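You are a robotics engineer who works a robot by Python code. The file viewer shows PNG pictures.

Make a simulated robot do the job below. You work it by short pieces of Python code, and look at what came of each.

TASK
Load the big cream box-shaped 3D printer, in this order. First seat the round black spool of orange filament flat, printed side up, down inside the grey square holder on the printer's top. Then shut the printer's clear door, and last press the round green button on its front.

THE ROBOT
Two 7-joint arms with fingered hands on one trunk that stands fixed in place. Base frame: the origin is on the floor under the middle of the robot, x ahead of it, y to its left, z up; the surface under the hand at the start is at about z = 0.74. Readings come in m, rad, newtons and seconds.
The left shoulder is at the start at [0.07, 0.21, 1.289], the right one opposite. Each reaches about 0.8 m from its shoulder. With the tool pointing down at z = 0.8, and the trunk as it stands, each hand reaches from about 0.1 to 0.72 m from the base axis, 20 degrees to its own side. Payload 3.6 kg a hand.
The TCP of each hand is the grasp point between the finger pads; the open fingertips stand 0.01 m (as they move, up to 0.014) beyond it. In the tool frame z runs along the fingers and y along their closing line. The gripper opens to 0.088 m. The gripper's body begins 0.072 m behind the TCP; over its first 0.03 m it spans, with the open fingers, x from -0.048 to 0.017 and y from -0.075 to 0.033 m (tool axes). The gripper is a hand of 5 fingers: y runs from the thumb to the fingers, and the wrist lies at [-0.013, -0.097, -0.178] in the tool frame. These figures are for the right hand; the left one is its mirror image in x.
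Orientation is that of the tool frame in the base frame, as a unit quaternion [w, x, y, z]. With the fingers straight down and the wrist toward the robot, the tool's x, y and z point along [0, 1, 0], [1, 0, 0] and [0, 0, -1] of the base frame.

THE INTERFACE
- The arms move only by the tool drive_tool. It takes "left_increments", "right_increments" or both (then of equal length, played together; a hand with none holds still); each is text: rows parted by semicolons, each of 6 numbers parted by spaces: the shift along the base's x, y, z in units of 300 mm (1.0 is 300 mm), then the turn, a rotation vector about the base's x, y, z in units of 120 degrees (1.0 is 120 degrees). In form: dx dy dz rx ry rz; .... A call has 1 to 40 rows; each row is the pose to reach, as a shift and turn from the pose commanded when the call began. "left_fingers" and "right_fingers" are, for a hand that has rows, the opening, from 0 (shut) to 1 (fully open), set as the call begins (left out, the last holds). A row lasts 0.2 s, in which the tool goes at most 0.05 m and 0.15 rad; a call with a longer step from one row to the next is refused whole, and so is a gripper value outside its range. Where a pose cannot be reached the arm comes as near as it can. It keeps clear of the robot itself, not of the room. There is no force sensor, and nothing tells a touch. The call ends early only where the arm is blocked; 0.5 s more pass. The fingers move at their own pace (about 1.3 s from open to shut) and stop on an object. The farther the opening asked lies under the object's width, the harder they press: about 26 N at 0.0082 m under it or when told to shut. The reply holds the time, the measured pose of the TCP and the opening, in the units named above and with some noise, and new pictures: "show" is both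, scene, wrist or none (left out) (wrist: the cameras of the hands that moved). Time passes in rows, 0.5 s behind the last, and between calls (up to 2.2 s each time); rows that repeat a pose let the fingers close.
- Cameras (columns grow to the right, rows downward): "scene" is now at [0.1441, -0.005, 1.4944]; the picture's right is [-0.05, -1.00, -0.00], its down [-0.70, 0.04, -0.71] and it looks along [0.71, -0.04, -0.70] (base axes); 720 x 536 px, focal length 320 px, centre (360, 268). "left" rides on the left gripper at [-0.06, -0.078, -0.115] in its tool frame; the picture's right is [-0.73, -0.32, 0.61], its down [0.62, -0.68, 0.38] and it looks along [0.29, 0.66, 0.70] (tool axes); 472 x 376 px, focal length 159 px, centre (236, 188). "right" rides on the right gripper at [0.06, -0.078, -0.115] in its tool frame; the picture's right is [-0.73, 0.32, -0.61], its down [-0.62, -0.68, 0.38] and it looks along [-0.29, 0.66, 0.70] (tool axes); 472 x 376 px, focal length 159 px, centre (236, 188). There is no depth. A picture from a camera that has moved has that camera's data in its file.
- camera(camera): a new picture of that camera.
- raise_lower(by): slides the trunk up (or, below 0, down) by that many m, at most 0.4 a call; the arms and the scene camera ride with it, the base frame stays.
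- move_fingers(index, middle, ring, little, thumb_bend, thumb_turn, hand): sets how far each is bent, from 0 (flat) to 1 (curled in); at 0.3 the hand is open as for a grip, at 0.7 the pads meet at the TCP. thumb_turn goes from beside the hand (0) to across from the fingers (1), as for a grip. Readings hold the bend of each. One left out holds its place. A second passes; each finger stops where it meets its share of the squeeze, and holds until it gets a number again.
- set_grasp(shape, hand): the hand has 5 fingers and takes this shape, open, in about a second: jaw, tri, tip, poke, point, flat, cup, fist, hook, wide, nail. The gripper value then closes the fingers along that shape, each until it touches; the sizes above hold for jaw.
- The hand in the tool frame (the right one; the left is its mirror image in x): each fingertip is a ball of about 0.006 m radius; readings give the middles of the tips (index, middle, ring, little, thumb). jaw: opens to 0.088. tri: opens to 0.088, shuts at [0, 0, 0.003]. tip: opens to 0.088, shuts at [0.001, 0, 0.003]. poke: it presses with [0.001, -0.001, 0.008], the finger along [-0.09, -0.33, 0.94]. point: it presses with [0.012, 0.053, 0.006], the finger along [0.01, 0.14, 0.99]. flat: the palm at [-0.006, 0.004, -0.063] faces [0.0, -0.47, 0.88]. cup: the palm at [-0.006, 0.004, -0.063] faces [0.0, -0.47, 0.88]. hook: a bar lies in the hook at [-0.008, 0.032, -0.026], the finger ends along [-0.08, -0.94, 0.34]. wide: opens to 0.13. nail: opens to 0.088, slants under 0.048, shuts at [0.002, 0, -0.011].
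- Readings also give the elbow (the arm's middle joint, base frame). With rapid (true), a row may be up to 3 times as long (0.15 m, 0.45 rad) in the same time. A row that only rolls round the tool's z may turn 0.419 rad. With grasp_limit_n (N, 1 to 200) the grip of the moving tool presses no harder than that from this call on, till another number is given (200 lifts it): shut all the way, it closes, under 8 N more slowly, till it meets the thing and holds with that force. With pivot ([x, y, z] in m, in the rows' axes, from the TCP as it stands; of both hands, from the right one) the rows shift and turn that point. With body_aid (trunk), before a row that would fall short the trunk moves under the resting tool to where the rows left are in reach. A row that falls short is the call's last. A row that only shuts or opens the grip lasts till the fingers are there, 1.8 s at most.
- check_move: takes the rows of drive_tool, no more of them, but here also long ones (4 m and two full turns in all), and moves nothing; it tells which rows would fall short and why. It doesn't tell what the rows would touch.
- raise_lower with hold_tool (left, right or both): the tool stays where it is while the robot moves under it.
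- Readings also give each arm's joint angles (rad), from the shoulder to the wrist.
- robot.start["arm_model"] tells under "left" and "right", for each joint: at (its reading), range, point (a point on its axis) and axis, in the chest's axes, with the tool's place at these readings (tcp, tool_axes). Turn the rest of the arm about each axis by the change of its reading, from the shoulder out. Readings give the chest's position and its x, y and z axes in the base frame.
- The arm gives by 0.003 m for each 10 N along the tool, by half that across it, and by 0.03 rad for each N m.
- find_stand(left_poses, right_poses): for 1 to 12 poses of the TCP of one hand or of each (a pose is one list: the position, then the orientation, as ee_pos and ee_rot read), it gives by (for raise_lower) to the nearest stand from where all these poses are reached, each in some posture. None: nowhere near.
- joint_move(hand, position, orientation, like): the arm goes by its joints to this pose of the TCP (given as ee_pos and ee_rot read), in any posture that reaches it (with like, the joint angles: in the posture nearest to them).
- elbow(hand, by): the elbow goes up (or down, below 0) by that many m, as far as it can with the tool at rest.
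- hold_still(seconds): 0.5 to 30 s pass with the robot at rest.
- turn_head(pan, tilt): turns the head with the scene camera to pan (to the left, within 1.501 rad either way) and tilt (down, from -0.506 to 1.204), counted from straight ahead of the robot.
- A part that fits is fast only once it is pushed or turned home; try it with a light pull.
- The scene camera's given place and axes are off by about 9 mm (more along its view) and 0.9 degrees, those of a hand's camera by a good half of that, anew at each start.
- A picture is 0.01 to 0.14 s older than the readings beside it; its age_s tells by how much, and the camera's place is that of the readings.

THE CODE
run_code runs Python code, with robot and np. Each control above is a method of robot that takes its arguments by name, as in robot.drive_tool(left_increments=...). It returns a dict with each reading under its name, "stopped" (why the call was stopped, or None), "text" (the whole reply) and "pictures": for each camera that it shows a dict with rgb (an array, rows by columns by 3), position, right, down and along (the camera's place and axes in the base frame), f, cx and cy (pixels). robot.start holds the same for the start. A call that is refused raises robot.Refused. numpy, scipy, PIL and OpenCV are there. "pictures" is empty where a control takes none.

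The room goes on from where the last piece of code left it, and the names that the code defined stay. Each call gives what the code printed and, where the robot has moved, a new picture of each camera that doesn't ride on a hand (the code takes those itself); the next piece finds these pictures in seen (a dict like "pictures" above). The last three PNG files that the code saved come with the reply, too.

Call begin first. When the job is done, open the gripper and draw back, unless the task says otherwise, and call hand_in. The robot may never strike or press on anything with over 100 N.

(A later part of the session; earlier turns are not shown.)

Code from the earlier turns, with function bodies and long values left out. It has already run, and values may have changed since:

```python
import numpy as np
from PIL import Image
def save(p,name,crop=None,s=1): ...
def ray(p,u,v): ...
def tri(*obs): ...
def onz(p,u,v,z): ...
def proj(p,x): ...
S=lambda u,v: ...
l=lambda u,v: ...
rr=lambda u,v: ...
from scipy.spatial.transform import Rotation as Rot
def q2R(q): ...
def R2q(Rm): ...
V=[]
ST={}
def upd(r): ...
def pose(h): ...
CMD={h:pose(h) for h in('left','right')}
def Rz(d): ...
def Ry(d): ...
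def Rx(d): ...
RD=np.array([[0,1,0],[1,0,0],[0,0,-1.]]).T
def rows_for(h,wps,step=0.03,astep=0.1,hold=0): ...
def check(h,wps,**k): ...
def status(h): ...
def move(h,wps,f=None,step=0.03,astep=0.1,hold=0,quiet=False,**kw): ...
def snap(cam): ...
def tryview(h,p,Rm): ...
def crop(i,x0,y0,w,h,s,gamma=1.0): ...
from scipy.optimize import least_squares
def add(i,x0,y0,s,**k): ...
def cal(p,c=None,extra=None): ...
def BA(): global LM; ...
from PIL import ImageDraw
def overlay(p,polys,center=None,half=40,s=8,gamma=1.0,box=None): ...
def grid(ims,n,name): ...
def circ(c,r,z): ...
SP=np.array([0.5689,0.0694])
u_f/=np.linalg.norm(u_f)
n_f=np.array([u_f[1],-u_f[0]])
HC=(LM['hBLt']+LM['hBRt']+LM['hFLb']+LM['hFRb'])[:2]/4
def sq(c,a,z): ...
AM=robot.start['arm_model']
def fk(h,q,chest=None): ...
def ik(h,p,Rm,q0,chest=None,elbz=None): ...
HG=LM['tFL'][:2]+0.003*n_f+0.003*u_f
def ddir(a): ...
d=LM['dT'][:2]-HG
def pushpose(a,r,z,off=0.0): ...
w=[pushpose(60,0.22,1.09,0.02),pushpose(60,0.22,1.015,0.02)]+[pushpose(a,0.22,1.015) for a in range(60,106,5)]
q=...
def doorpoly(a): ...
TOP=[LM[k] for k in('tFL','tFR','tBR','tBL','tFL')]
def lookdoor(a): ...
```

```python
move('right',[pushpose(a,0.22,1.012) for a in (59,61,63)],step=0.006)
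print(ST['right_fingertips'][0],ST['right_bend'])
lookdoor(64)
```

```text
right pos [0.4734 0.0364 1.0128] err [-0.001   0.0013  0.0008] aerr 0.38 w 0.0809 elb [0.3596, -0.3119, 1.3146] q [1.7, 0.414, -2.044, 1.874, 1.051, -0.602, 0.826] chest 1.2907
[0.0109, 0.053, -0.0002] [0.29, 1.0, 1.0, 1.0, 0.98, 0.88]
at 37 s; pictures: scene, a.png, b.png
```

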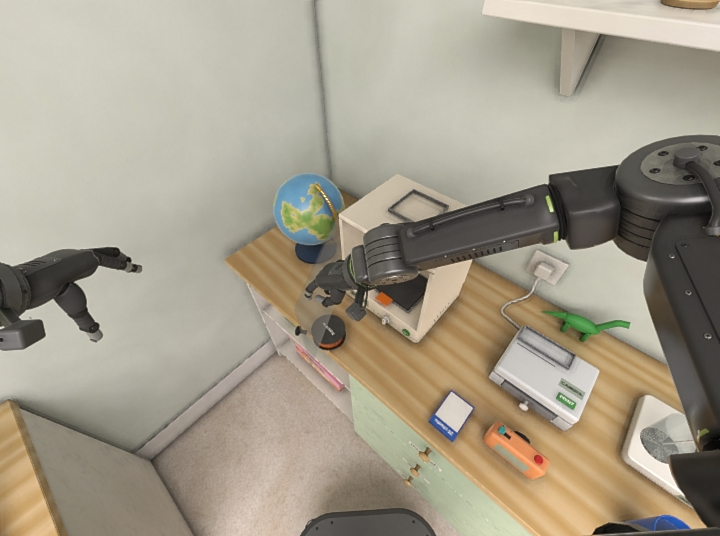

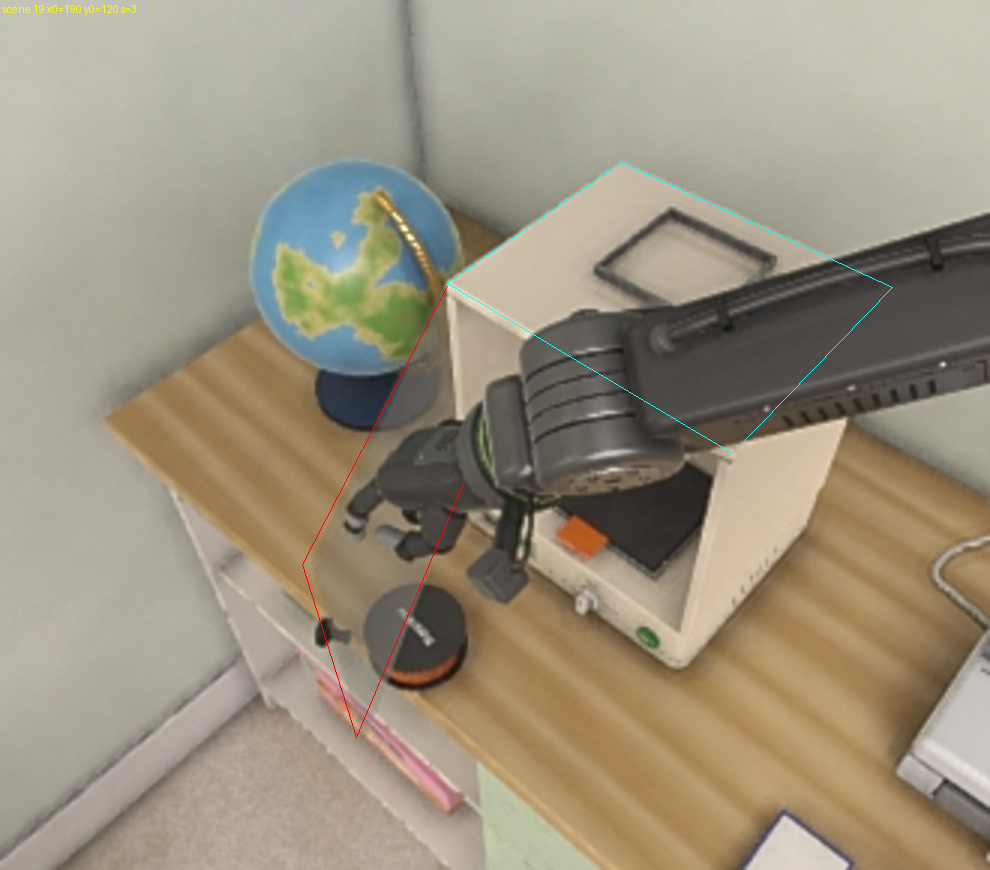

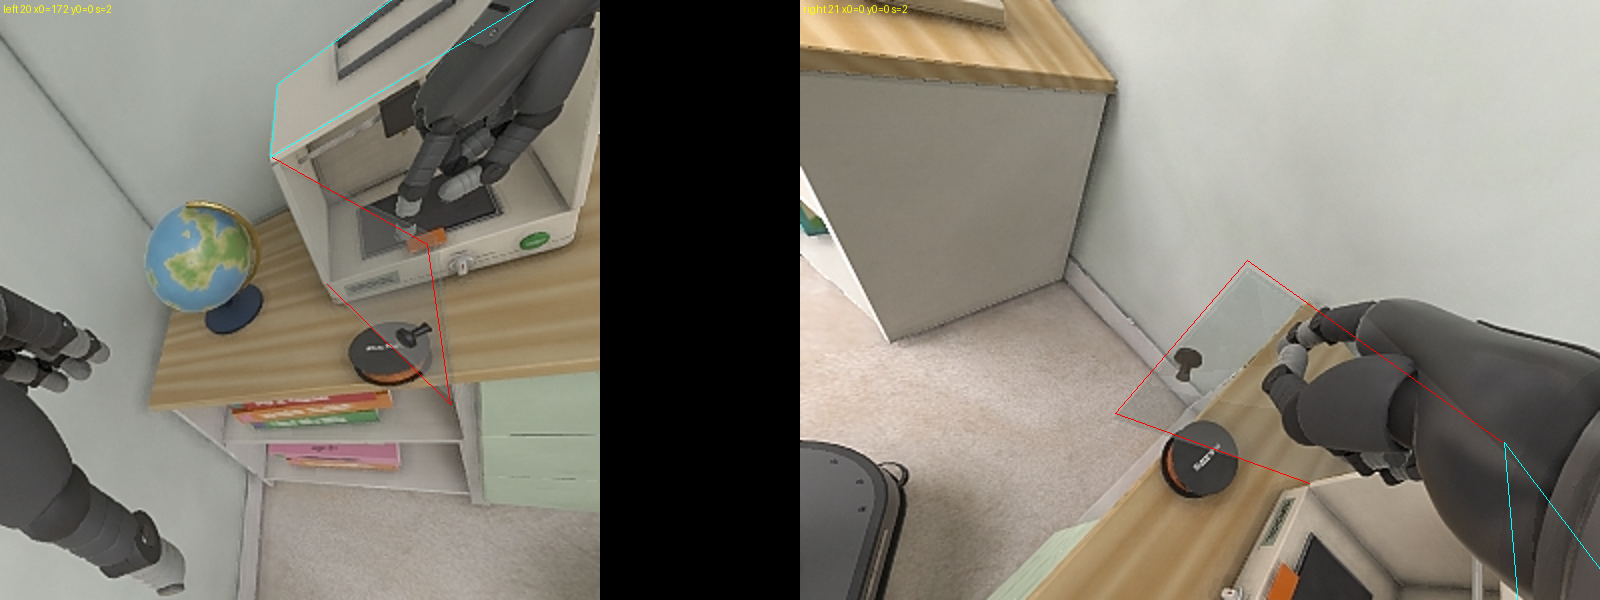

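```python
def opento(angs):
    for a in angs:
        r=move('right',[pushpose(a,0.22,1.012)],step=0.006,quiet=True)
        e=pose('right')[0]-CMD['right'][0]; t=ST['right_fingertips'][0]
        print(a,e,t,ST['right_bend'][0])
        if r['stopped'] or t[1]<0.0505 or e[:2]@ddir(a)[1]<-0.004: print('resistance'); break
    return a
a=opento(np.arange(65,90.1,2.5))
lookdoor(a)
```

```text
65.0 [-0.001   0.0014  0.0012] [0.0109, 0.053, -0.0002] 0.29
67.5 [-0.001   0.0011  0.0013] [0.0109, 0.053, -0.0002] 0.29
70.0 [-0.0023  0.0012  0.0015] [0.0109, 0.053, -0.0002] 0.29
72.5 [-0.0014  0.0016  0.0015] [0.0109, 0.053, -0.0002] 0.29
75.0 [0.0004 0.0017 0.002 ] [0.0109, 0.053, -0.0002] 0.29
77.5 [-0.001   0.0011  0.0001] [0.0109, 0.053, -0.0002] 0.29
80.0 [-0.0008  0.0012  0.0009] [0.0109, 0.053, -0.0002] 0.29
82.5 [-0.0011  0.0015  0.0007] [0.0109, 0.053, -0.0002] 0.29
85.0 [-0.0003  0.0014  0.0003] [0.0109, 0.053, -0.0002] 0.29
87.5 [-0.0003  0.0006  0.0003] [0.0109, 0.053, -0.0002] 0.29
90.0 [-0.0007  0.0016  0.0004] [0.0109, 0.053, -0.0002] 0.29
at 47 s; pictures: scene, a.png, b.png
```

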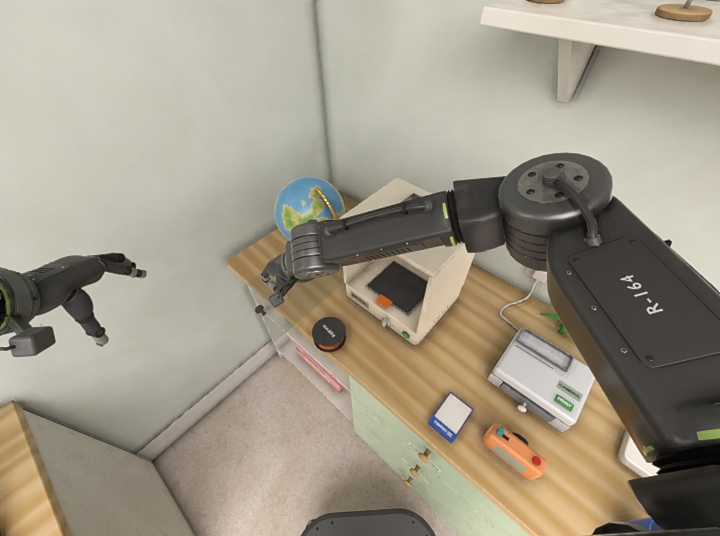

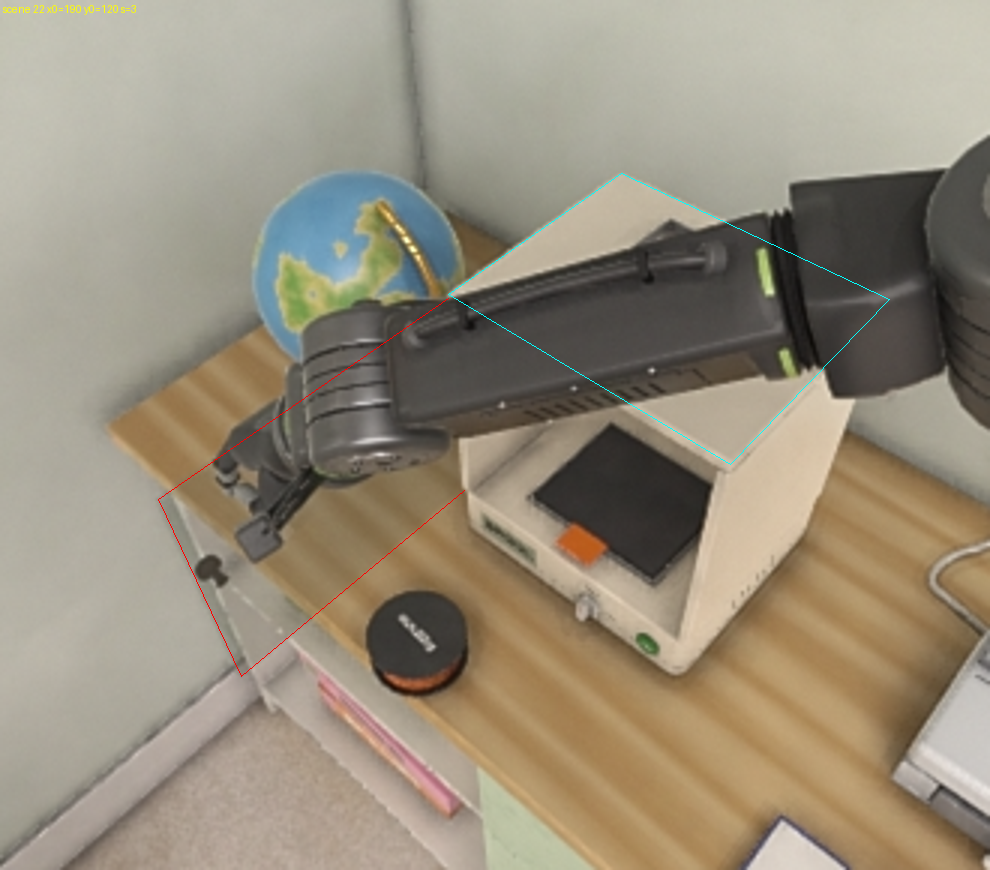

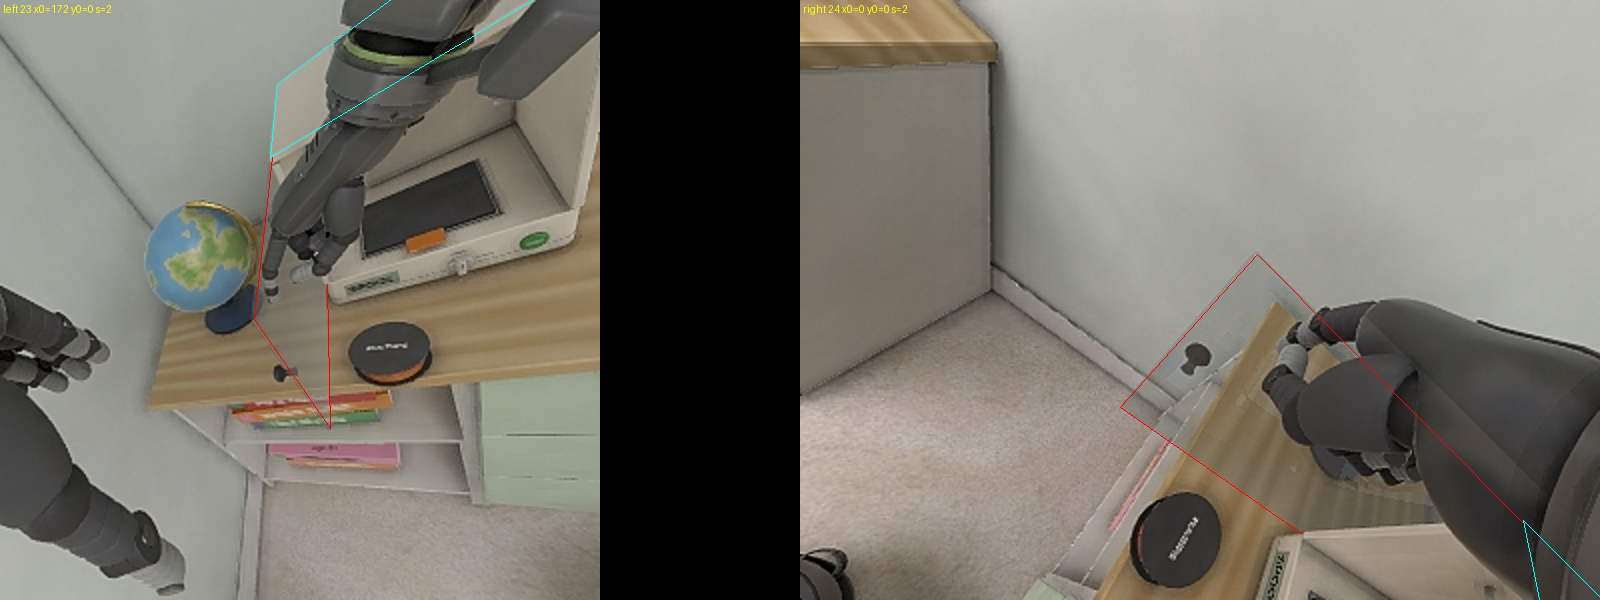

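```python
r=check('left',[([0.40,0.39,1.16],None)])
if 'every row' in r['text']: move('left',[([0.40,0.39,1.16],None)])
def opento(angs):
    for a in angs:
        r=move('right',[pushpose(a,0.22,1.012)],step=0.006,quiet=True)
        e=pose('right')[0]-CMD['right'][0]; t=ST['right_fingertips'][0]
        ae=np.degrees(Rot.from_matrix(pose('right')[1]@CMD['right'][1].T).as_rotvec())
        print(a,e,ae,t)
        if r['stopped'] or t[1]<0.0515 or e[:2]@ddir(a)[1]<-0.0025 or np.linalg.norm(ae)>0.9: print('resistance'); break
    return a
a=opento(np.arange(92,104.1,1.5))
lookdoor(a)
```

```text
3 rows: every row is in reach
left fingertips at the last pose, as now bent (base frame): [[0.445, 0.376, 1.167], [0.449, 0.389, 1.166], [0.451, 0.403, 1.169], [0.448, 0.417, 1.185], [0.35, 0.398, 1.151]]
left pos [0.3996 0.3899 1.1604] err [-0.0004 -0.0001  0.0004] aerr 0.29 w 0.0877 elb [0.0178, 0.4956, 1.1961] q [-0.604, 1.11, 0.927, 2.311, 1.29, -1.208, 0.208] chest 1.3023
92.0 [-0.002   0.0015 -0.0002] [-0.1049  0.0462  0.0465] [0.0109, 0.053, -0.0002]
93.5 [-0.0014  0.0012  0.0009] [-0.0566  0.1518  0.0573] [0.0109, 0.053, -0.0002]
95.0 [-0.0011  0.0009  0.0014] [-0.3109  0.1469  0.0205] [0.0109, 0.053, -0.0002]
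96.5 [-0.0007  0.0008  0.0025] [ 0.2037  0.1557 -0.0172] [0.0109, 0.053, -0.0002]
98.0 [-0.0007  0.0011  0.0005] [ 0.155   0.307  -0.0554] [0.0109, 0.053, -0.0002]
99.5 [ 0.0001  0.0013 -0.0003] [-0.053  -0.1016  0.0613] [0.0109, 0.053, -0.0002]
101.0 [-0.001   0.0008  0.0015] [-0.1552 -0.0466  0.0247] [0.0109, 0.053, -0.0002]
102.5 [-0.0008  0.0024  0.0015] [0.     0.     0.0895] [0.0109, 0.053, -0.0002]
104.0 [-0.0008  0.0022  0.0009] [-0.0995  0.0569 -0.1582] [0.0109, 0.053, -0.0002]
at 56 s; pictures: scene, a.png, b.png
```

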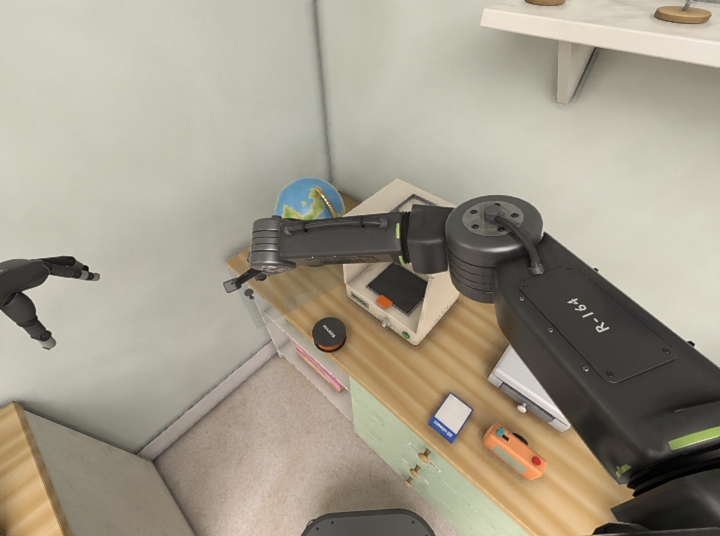

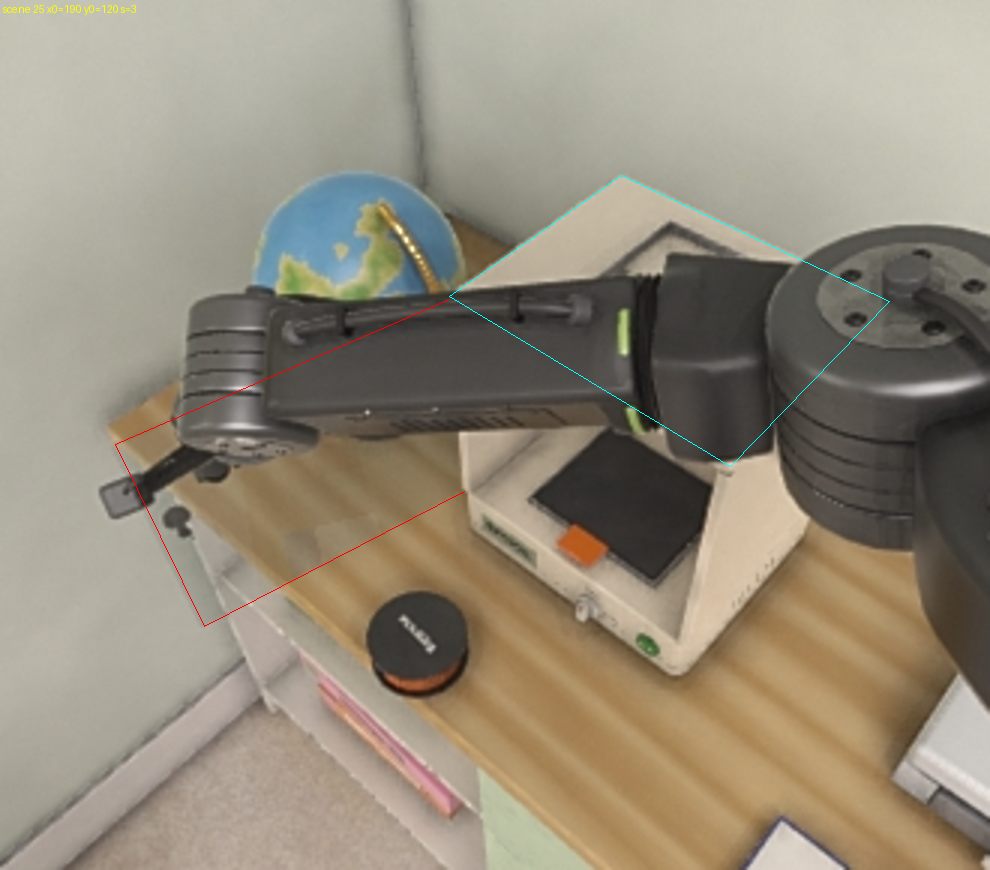

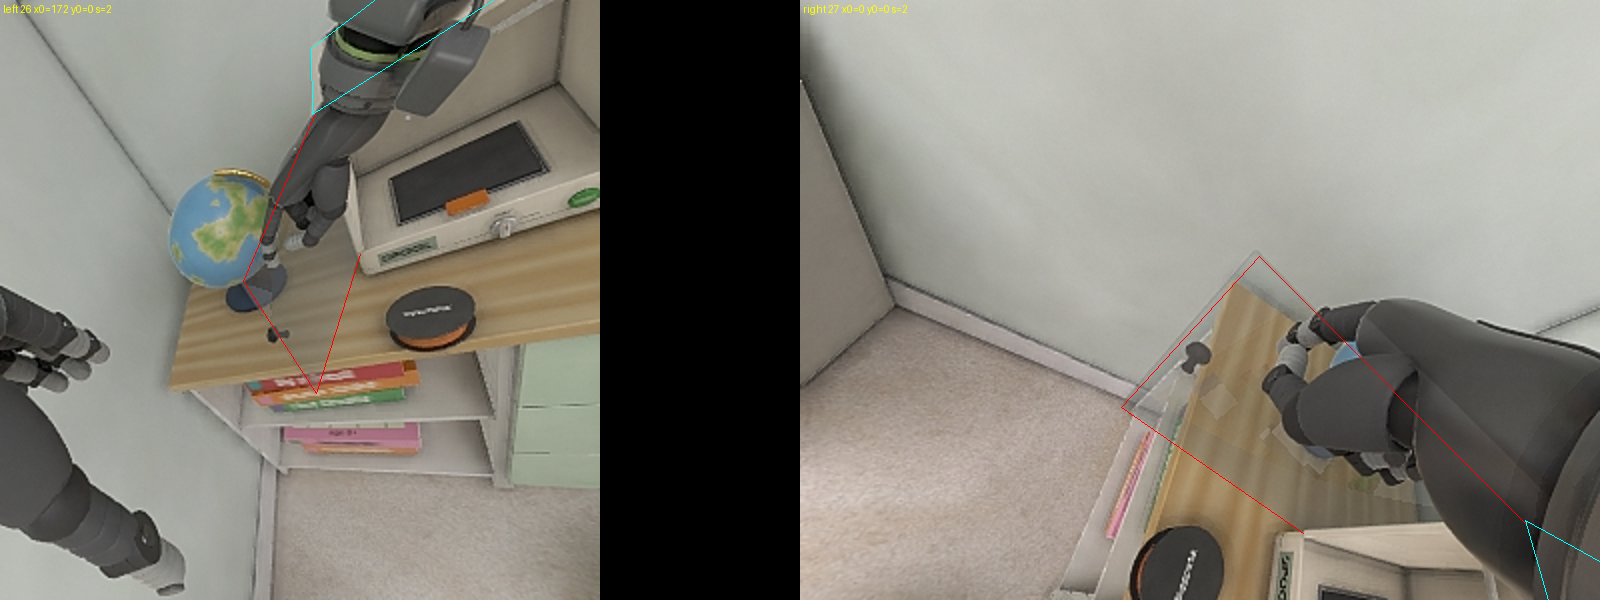

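```python
move('right',[pushpose(104,0.22,1.012,0.03),([0.50,0.05,1.03],Rz(0)@RD)])
upd(robot.set_grasp(shape='wide',hand='right')); upd(robot.hold_still(seconds=1)); print(ST['right_fingertips'],ST['right_bend'],ST['right_grip_width'])
print('cab corner',tri((cal(V[8]),12,400),(cal(V[9]),180,342),(cal(V[1]),199,331),(cal(V[6]),162,236)))
for u,v in[(0,410),(0,536),(32,536)]: print(onz(cal(V[8]),u,v,0.8))
robot.turn_head(pan=1.3,tilt=0.6); p=snap('scene'); save(p,'c.png')
robot.turn_head(pan=0.0,tilt=0.75)
lookdoor(104)
```

```text
right pos [0.4985 0.0513 1.0308] err [-0.0015  0.0013  0.0008] aerr 0.58 w 0.0809 elb [0.3773, -0.2369, 1.3028] q [1.595, 0.187, -1.904, 1.78, 0.845, -1.325, 1.799] chest 1.3064
[[0.0051, 0.0703, -0.0113], [-0.0091, 0.0712, -0.0111], [-0.0231, 0.0704, -0.0141], [-0.039, 0.0643, -0.0324], [0.001, -0.0714, -0.0132]] [0.13, 0.15, 0.12, 0.0, 0.0, 1.0] 0.129
cab corner (array([0.4619, 0.8751, 0.6863]), [0.0035, 0.0064, 0.0035, 0.0032])
[0.3986 0.7689 0.8   ]
[0.1826 0.6247 0.8   ]
[0.1795 0.5691 0.8   ]
at 63 s; pictures: scene, c.png, a.png, b.png
```

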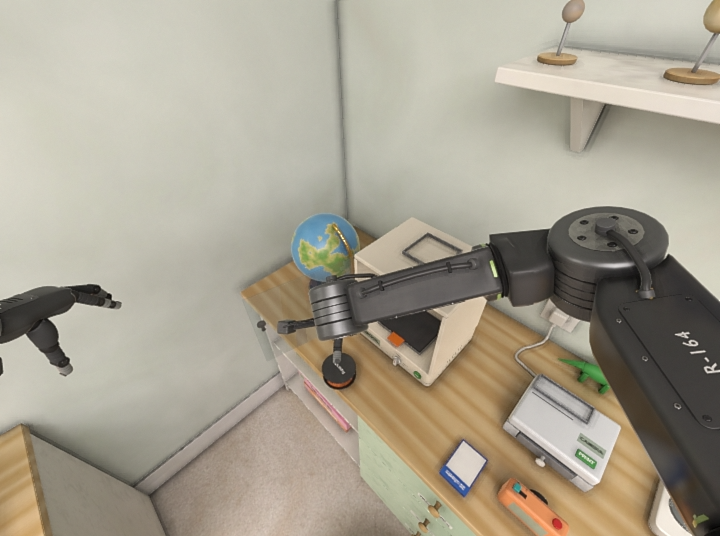

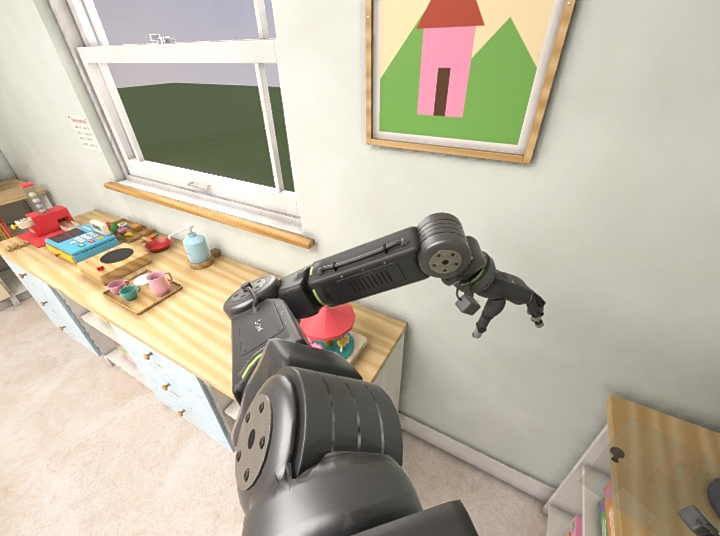

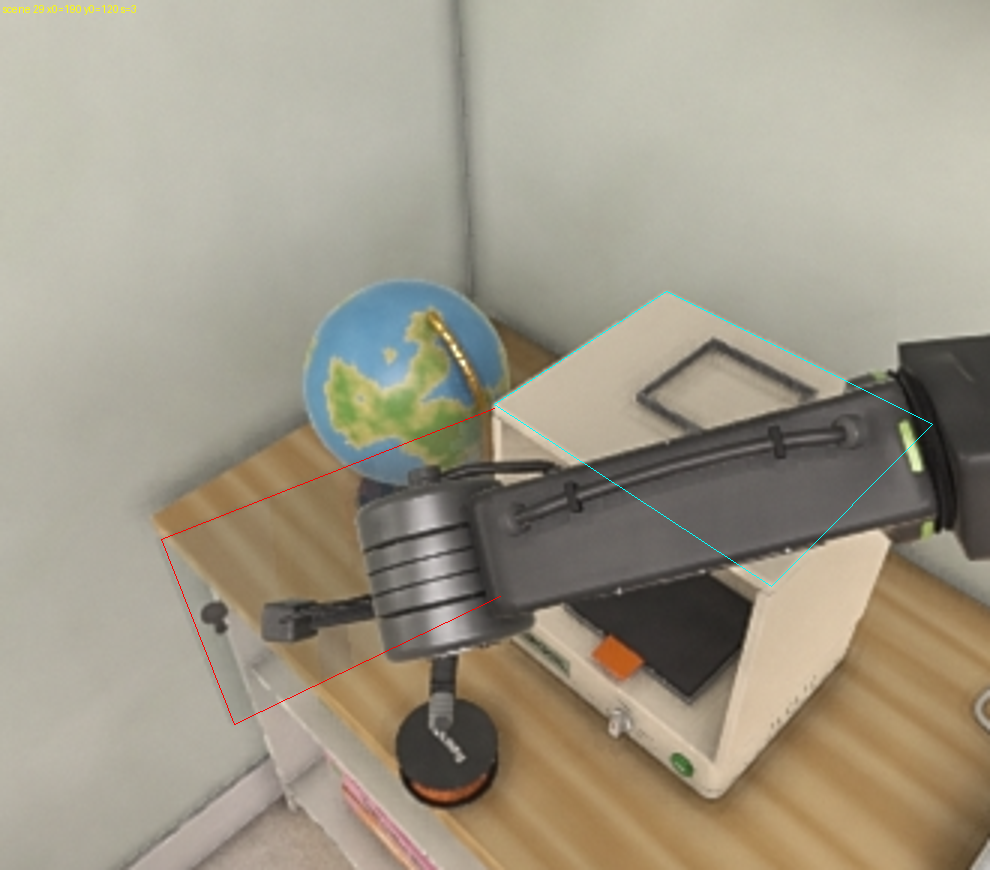

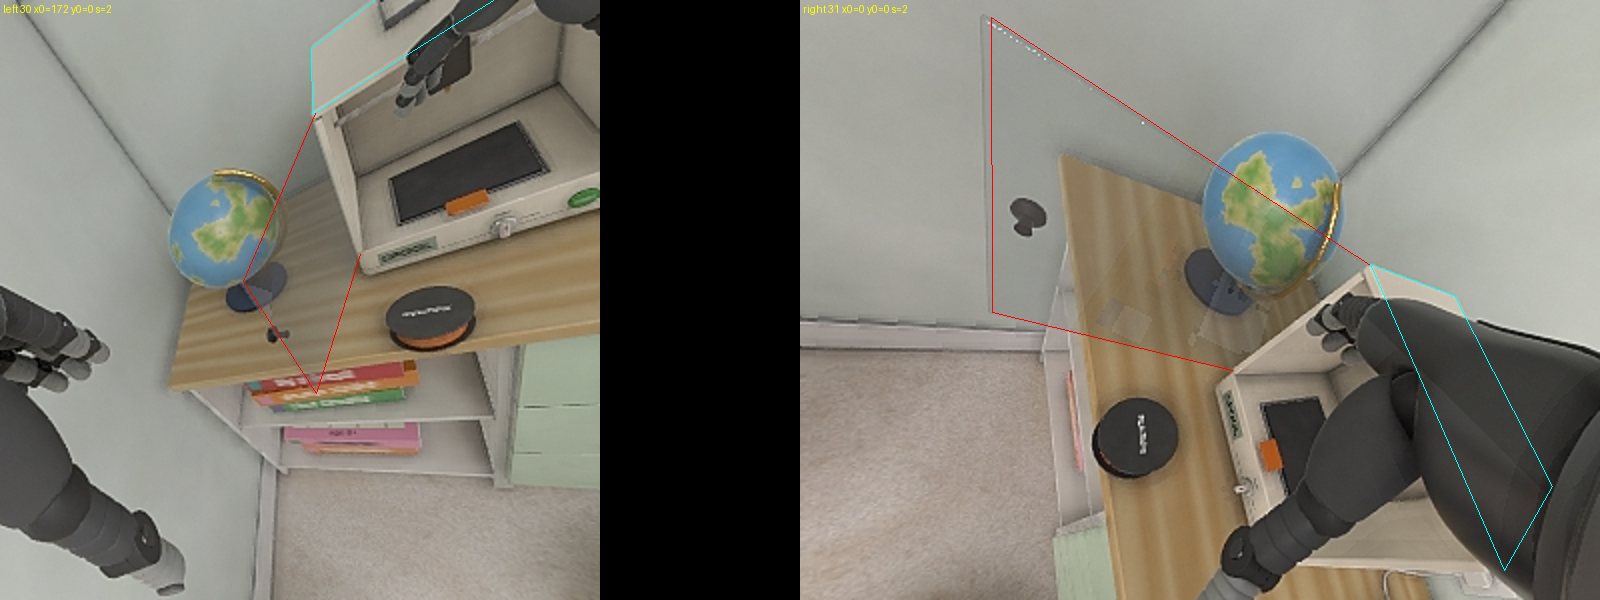

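```python
def trunk(by,hold=None):
    z0=ST['chest position'][2]
    r=upd(robot.raise_lower(by=by,**({'hold_tool':hold} if hold else {})))
    if r['stopped']: print(r['text'][:500])
    upd(robot.hold_still(seconds=0.5))
    for h in('left','right'):
        if hold not in(h,'both'): CMD[h]=(CMD[h][0]+[0,0,by],CMD[h][1])
        status(h)
move('right',[([0.51,0.055,1.05],None)],f=0.86)
trunk(-0.1); trunk(-0.1)
s=snap('scene'); l_=snap('left'); r_=snap('right')
pl=[(circ(SP,0.044,0.7724),'red'),(circ(SP,0.044,0.739),'cyan')]
overlay(r_,pl,box=(0,0,472,376),s=2).save('a.png'); overlay(l_,pl,box=(0,0,472,376),s=2,gamma=.8).save('b.png')
print(ST['right_fingertips'])
```

```text
right pos [0.5083 0.0558 1.0514] err [-0.0017  0.0008  0.0014] aerr 0.40 w 0.1186 elb [0.3785, -0.2332, 1.3281] q [1.676, 0.162, -1.927, 1.751, 0.93, -1.283, 1.785] chest 1.3067
left pos [0.3999 0.3904 1.0607] err [-0.0001  0.0004  0.0007] aerr 0.29 w 0.0877 elb [0.0176, 0.4938, 1.0994] q [-0.613, 1.103, 0.918, 2.311, 1.279, -1.194, 0.204] chest 1.2084
right pos [0.51   0.0562 0.9504] err [0.     0.0012 0.0004] aerr 0.40 w 0.1117 elb [0.3771, -0.2332, 1.2328] q [1.679, 0.159, -1.936, 1.749, 0.93, -1.276, 1.792] chest 1.2084
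left pos [0.3982 0.3891 0.96  ] err [-0.0018 -0.0009  0.    ] aerr 0.29 w 0.0877 elb [0.018, 0.4931, 1.0041] q [-0.613, 1.103, 0.916, 2.313, 1.278, -1.194, 0.204] chest 1.1086
right pos [0.509  0.0548 0.8511] err [-0.001  -0.0002  0.0011] aerr 0.40 w 0.1117 elb [0.378, -0.231, 1.1317] q [1.679, 0.159, -1.937, 1.747, 0.93, -1.274, 1.792] chest 1.1086
[[0.0057, 0.0619, -0.0047], [-0.0092, 0.0607, -0.0039], [-0.0231, 0.0619, -0.007], [-0.0371, 0.0579, -0.0254], [-0.0001, -0.0621, -0.0061]]
at 68 s; pictures: scene, a.png, b.png
```

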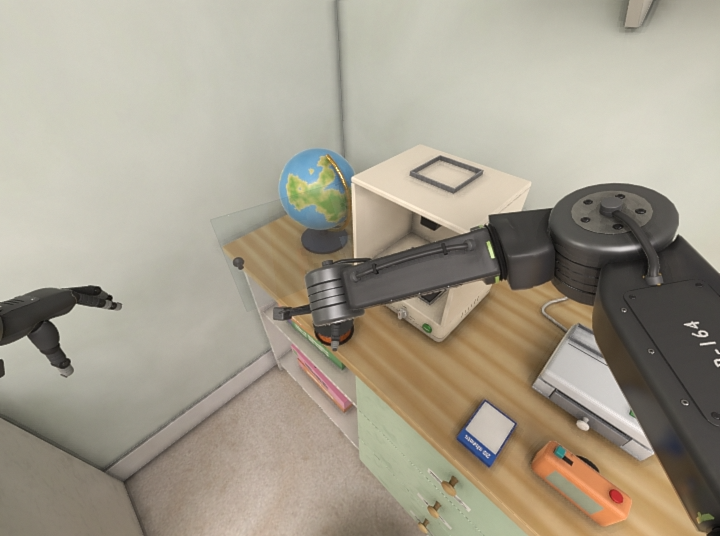

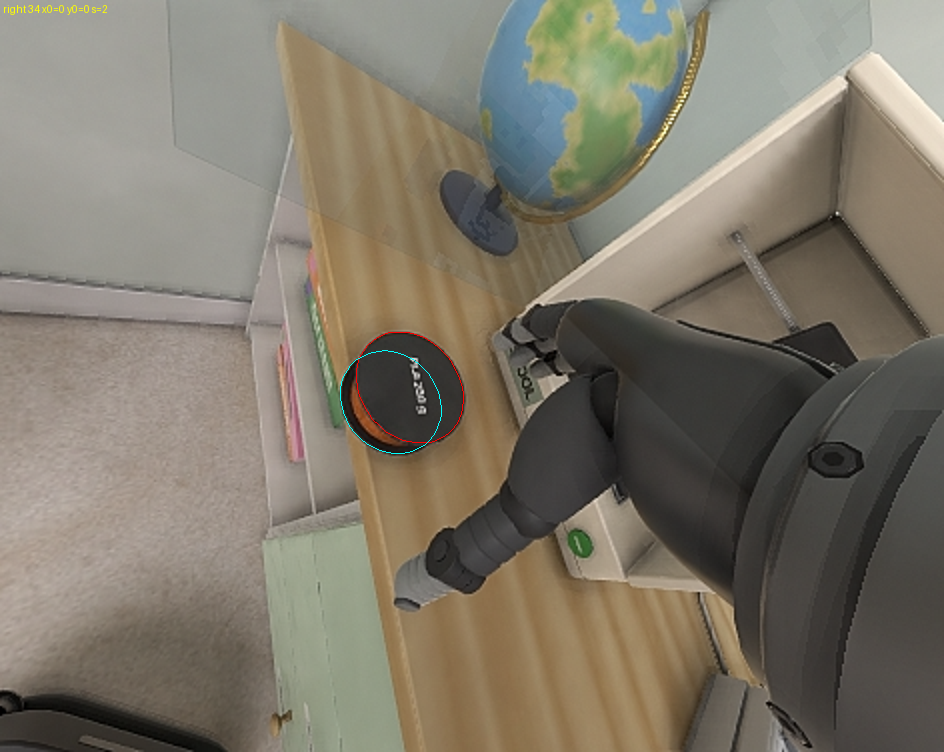

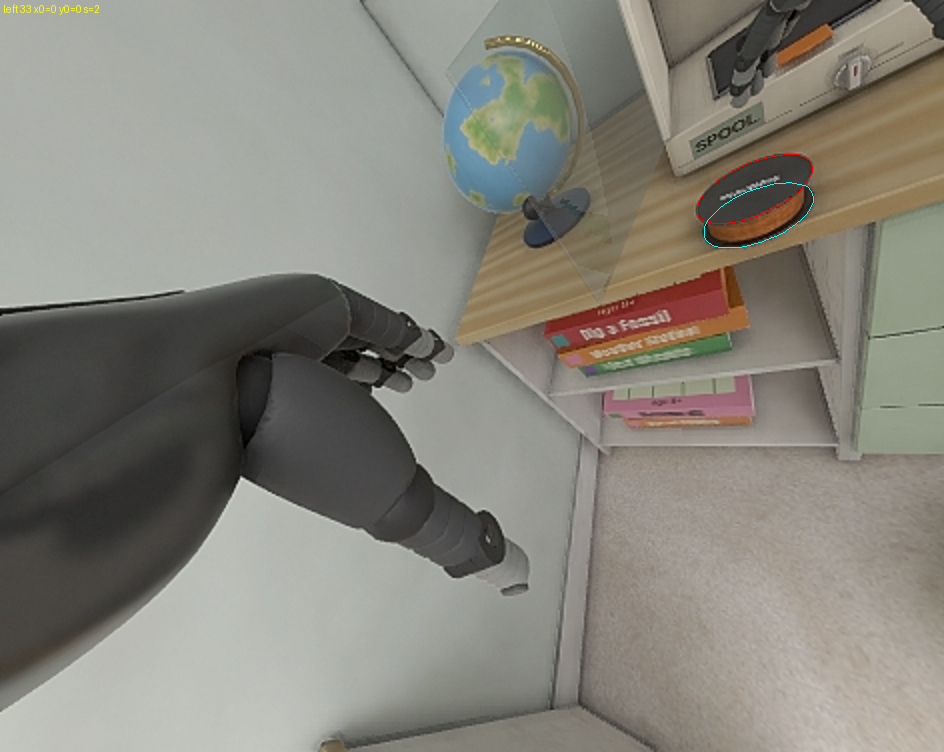

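```python
RG=Rz(-10)@RD
def gp(z): return np.r_[SP,z]-RG@np.array([-0.003,0,0])
check('right',[(gp(0.80),RG),(gp(0.755),RG)])
move('right',[(gp(0.83),RG),(gp(0.795),RG)],step=0.015)
upd(robot.hold_still(seconds=0.5))
def tips(h):
    p,Rm=pose(h); return np.array(ST[h+'_fingertips'])@Rm.T+p
print(tips('right'))
def lookspool(pl,c,hl=50):
    s=snap('scene'); l_=snap('left'); r_=snap('right')
    pl=pl+[([t],'lime') for t in tips('right')]
    overlay(r_,pl,c,half=100,s=5,gamma=.8).save('a.png'); overlay(l_,pl,c,half=hl,s=int(1000/2/hl),gamma=.7).save('b.png')
    return s,l_,r_
_=lookspool(pl,[*SP,0.77])
```

```text
5 rows: every row is in reach
right fingertips at the last pose, as now bent (base frame): [[0.63, 0.067, 0.761], [0.626, 0.053, 0.76], [0.625, 0.039, 0.763], [0.62, 0.026, 0.781], [0.507, 0.084, 0.762]]
right pos [0.5666 0.073  0.7965] err [-0.0028  0.0006  0.0015] aerr 0.32 w 0.1117 elb [0.3744, -0.1805, 1.0844] q [1.522, -0.014, -1.962, 1.318, 0.925, -1.223, 1.763] chest 1.1105
[[0.6287 0.068  0.8013]
 [0.6249 0.0535 0.8005]
 [0.6237 0.0396 0.8036]
 [0.6174 0.0265 0.8221]
 [0.5055 0.0834 0.8023]]
at 71 s; pictures: scene, a.png, b.png
```

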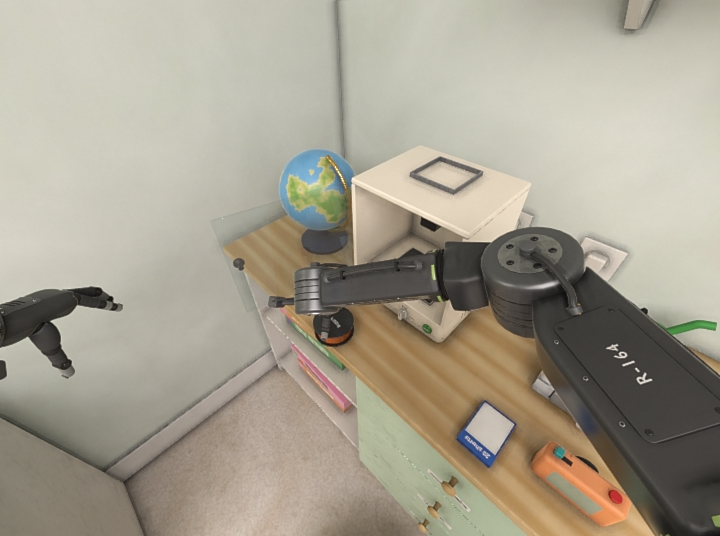

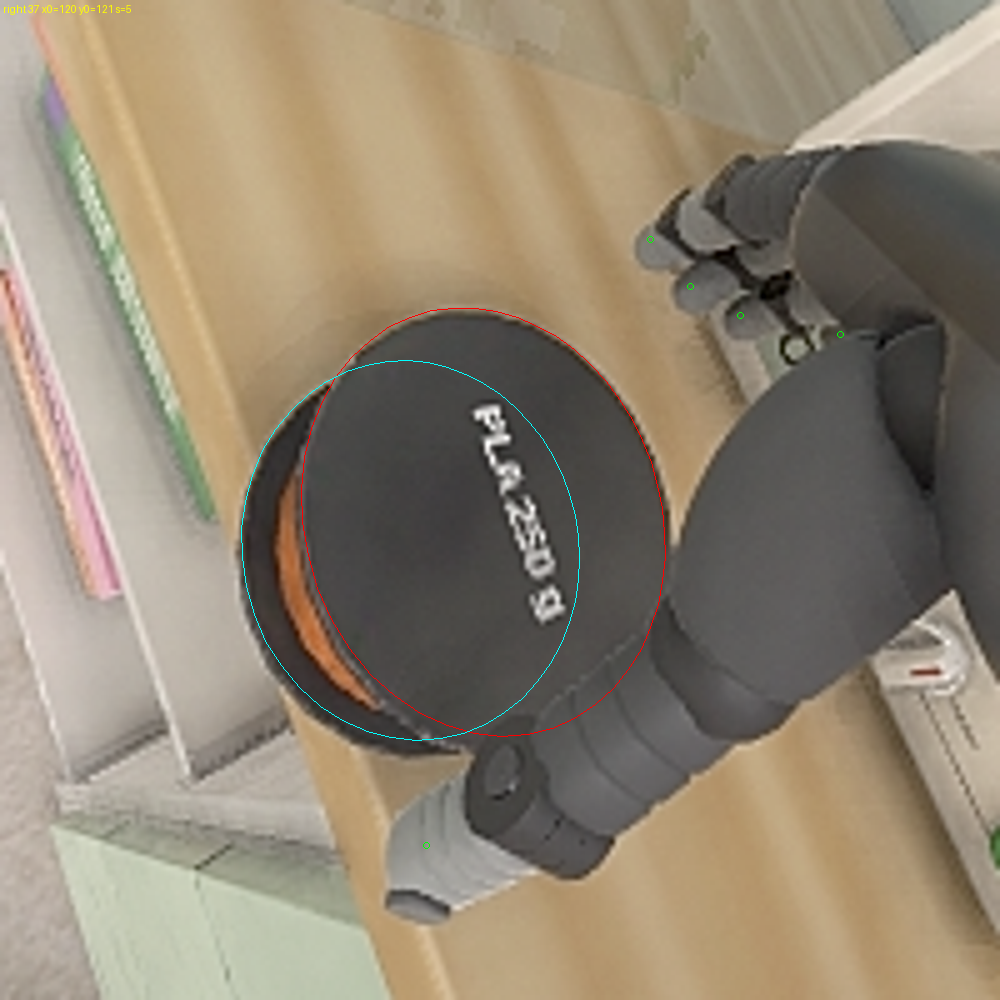

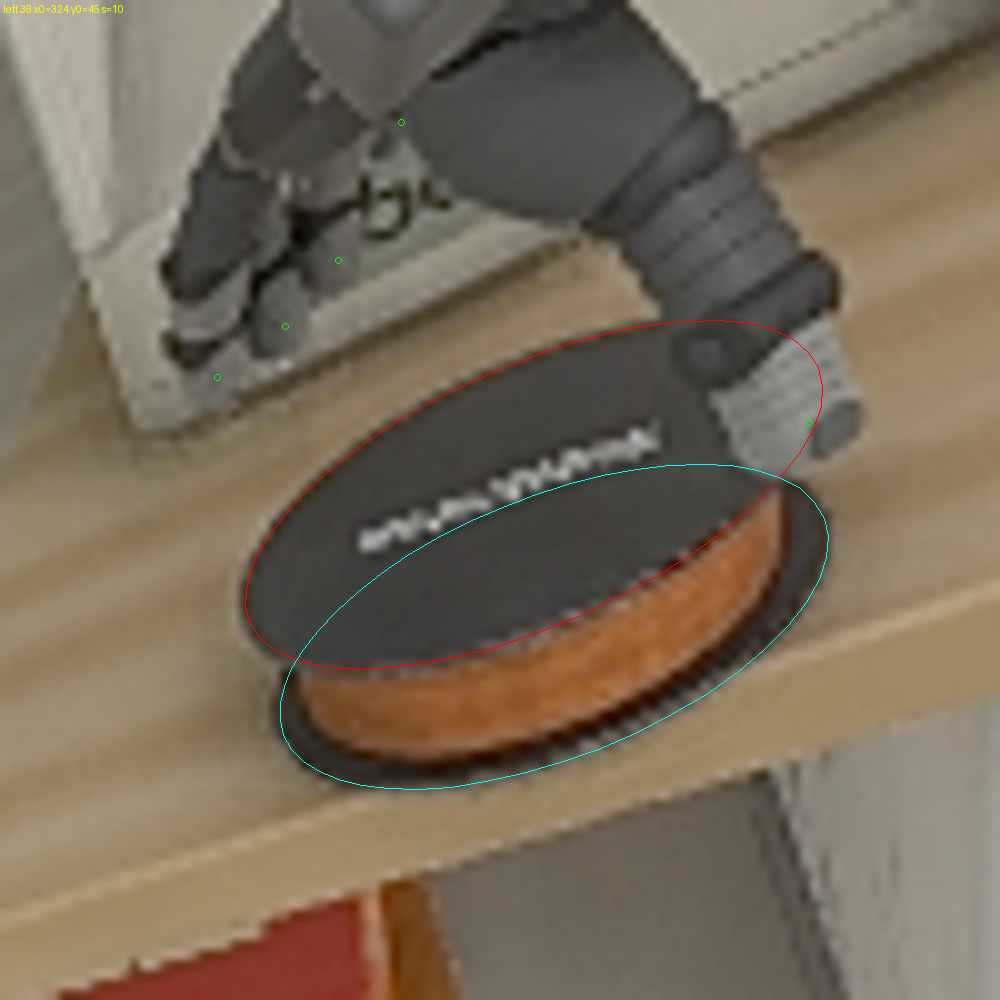

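```python
move('right',[(gp(0.757)+[0.001,0,0],RG)],step=0.008)
upd(robot.hold_still(seconds=0.5)); print(tips('right'))
_=lookspool(pl,[*SP,0.77])
```

```text
right pos [0.569  0.0721 0.7576] err [-0.0014 -0.0003  0.0006] aerr 0.32 w 0.1117 elb [0.3688, -0.1774, 1.0512] q [1.396, -0.026, -1.937, 1.234, 0.817, -1.201, 1.745] chest 1.114
[[0.6308 0.0674 0.7623]
 [0.627  0.0529 0.7615]
 [0.6258 0.039  0.7647]
 [0.6195 0.026  0.7832]
 [0.5076 0.0828 0.7635]]
at 73 s; pictures: scene, a.png, b.png
```

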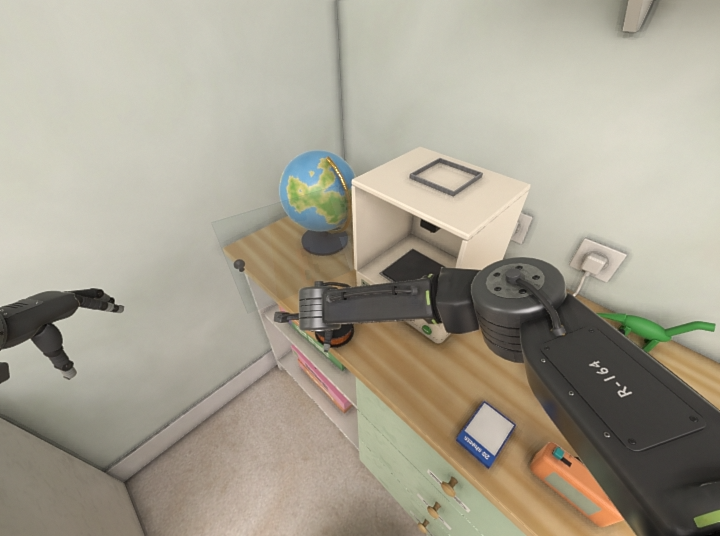

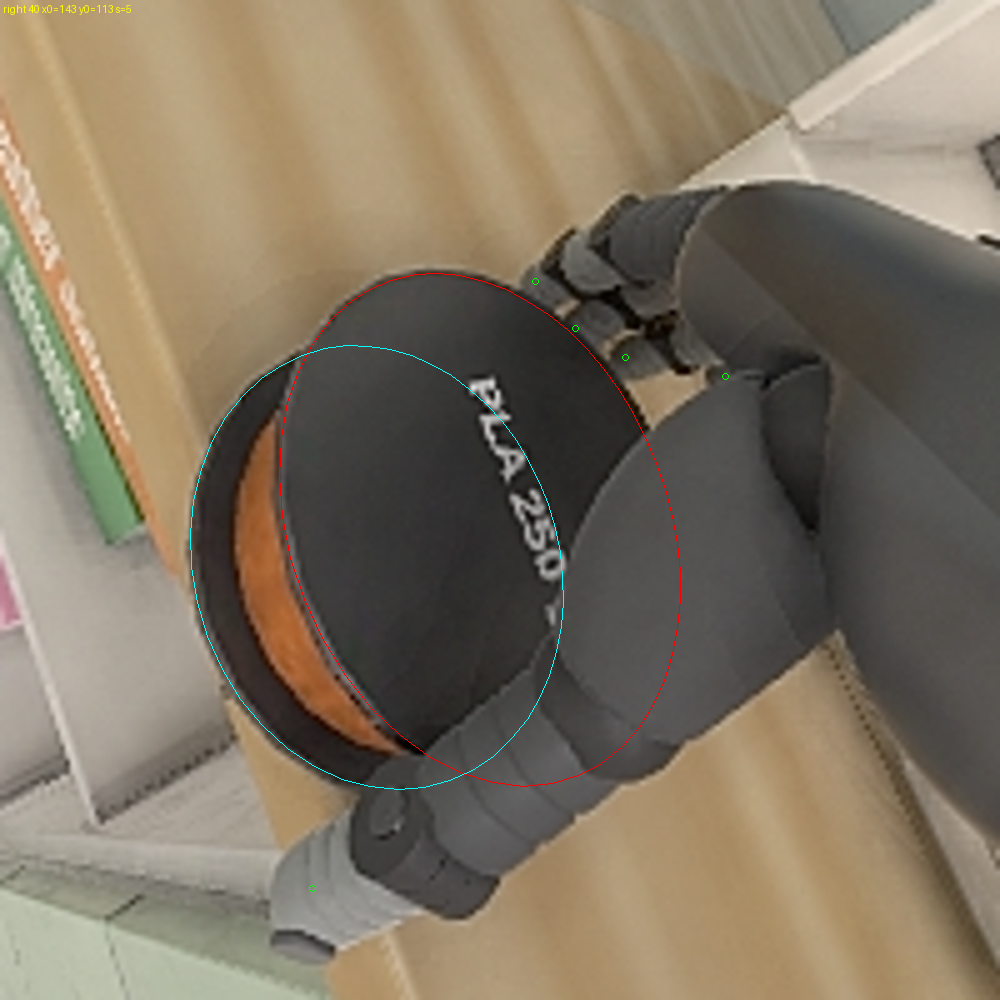

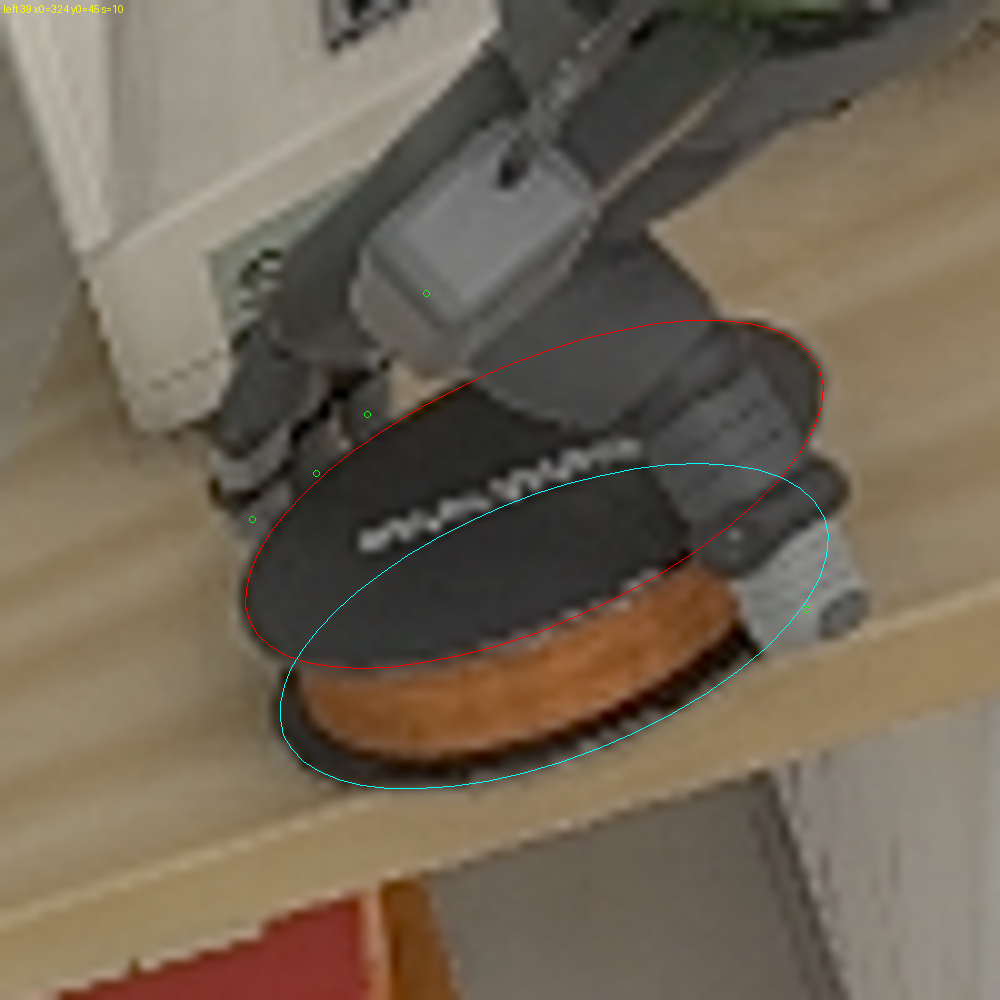

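```python
move('right',[(CMD['right'][0],RG)],f=0.0,hold=7,grasp_limit_n=20)
upd(robot.hold_still(seconds=0.5)); print(tips('right'),ST['right_fingertips'],ST['right_bend'],ST['right_grip_width'])
_=lookspool(pl,[*SP,0.77])
```

```text
right pos [0.5689 0.072  0.7587] err [-0.0015 -0.0004  0.0017] aerr 0.22 w 0.0944 elb [0.3722, -0.1764, 1.0511] q [1.398, -0.026, -1.936, 1.232, 0.82, -1.201, 1.742] chest 1.114
[[0.6175 0.0718 0.7577]
 [0.6013 0.0593 0.7576]
 [0.6011 0.0452 0.7602]
 [0.6006 0.032  0.7718]
 [0.5091 0.0852 0.7647]] [[0.0062, 0.048, 0.0027], [-0.0089, 0.0342, 0.0028], [-0.0228, 0.0364, 0.0002], [-0.0359, 0.0382, -0.0114], [0.0009, -0.061, -0.0045]] [0.31, 0.45, 0.43, 0.43, 0.06, 1.0] 0.0915
at 76 s; pictures: scene, a.png, b.png
```

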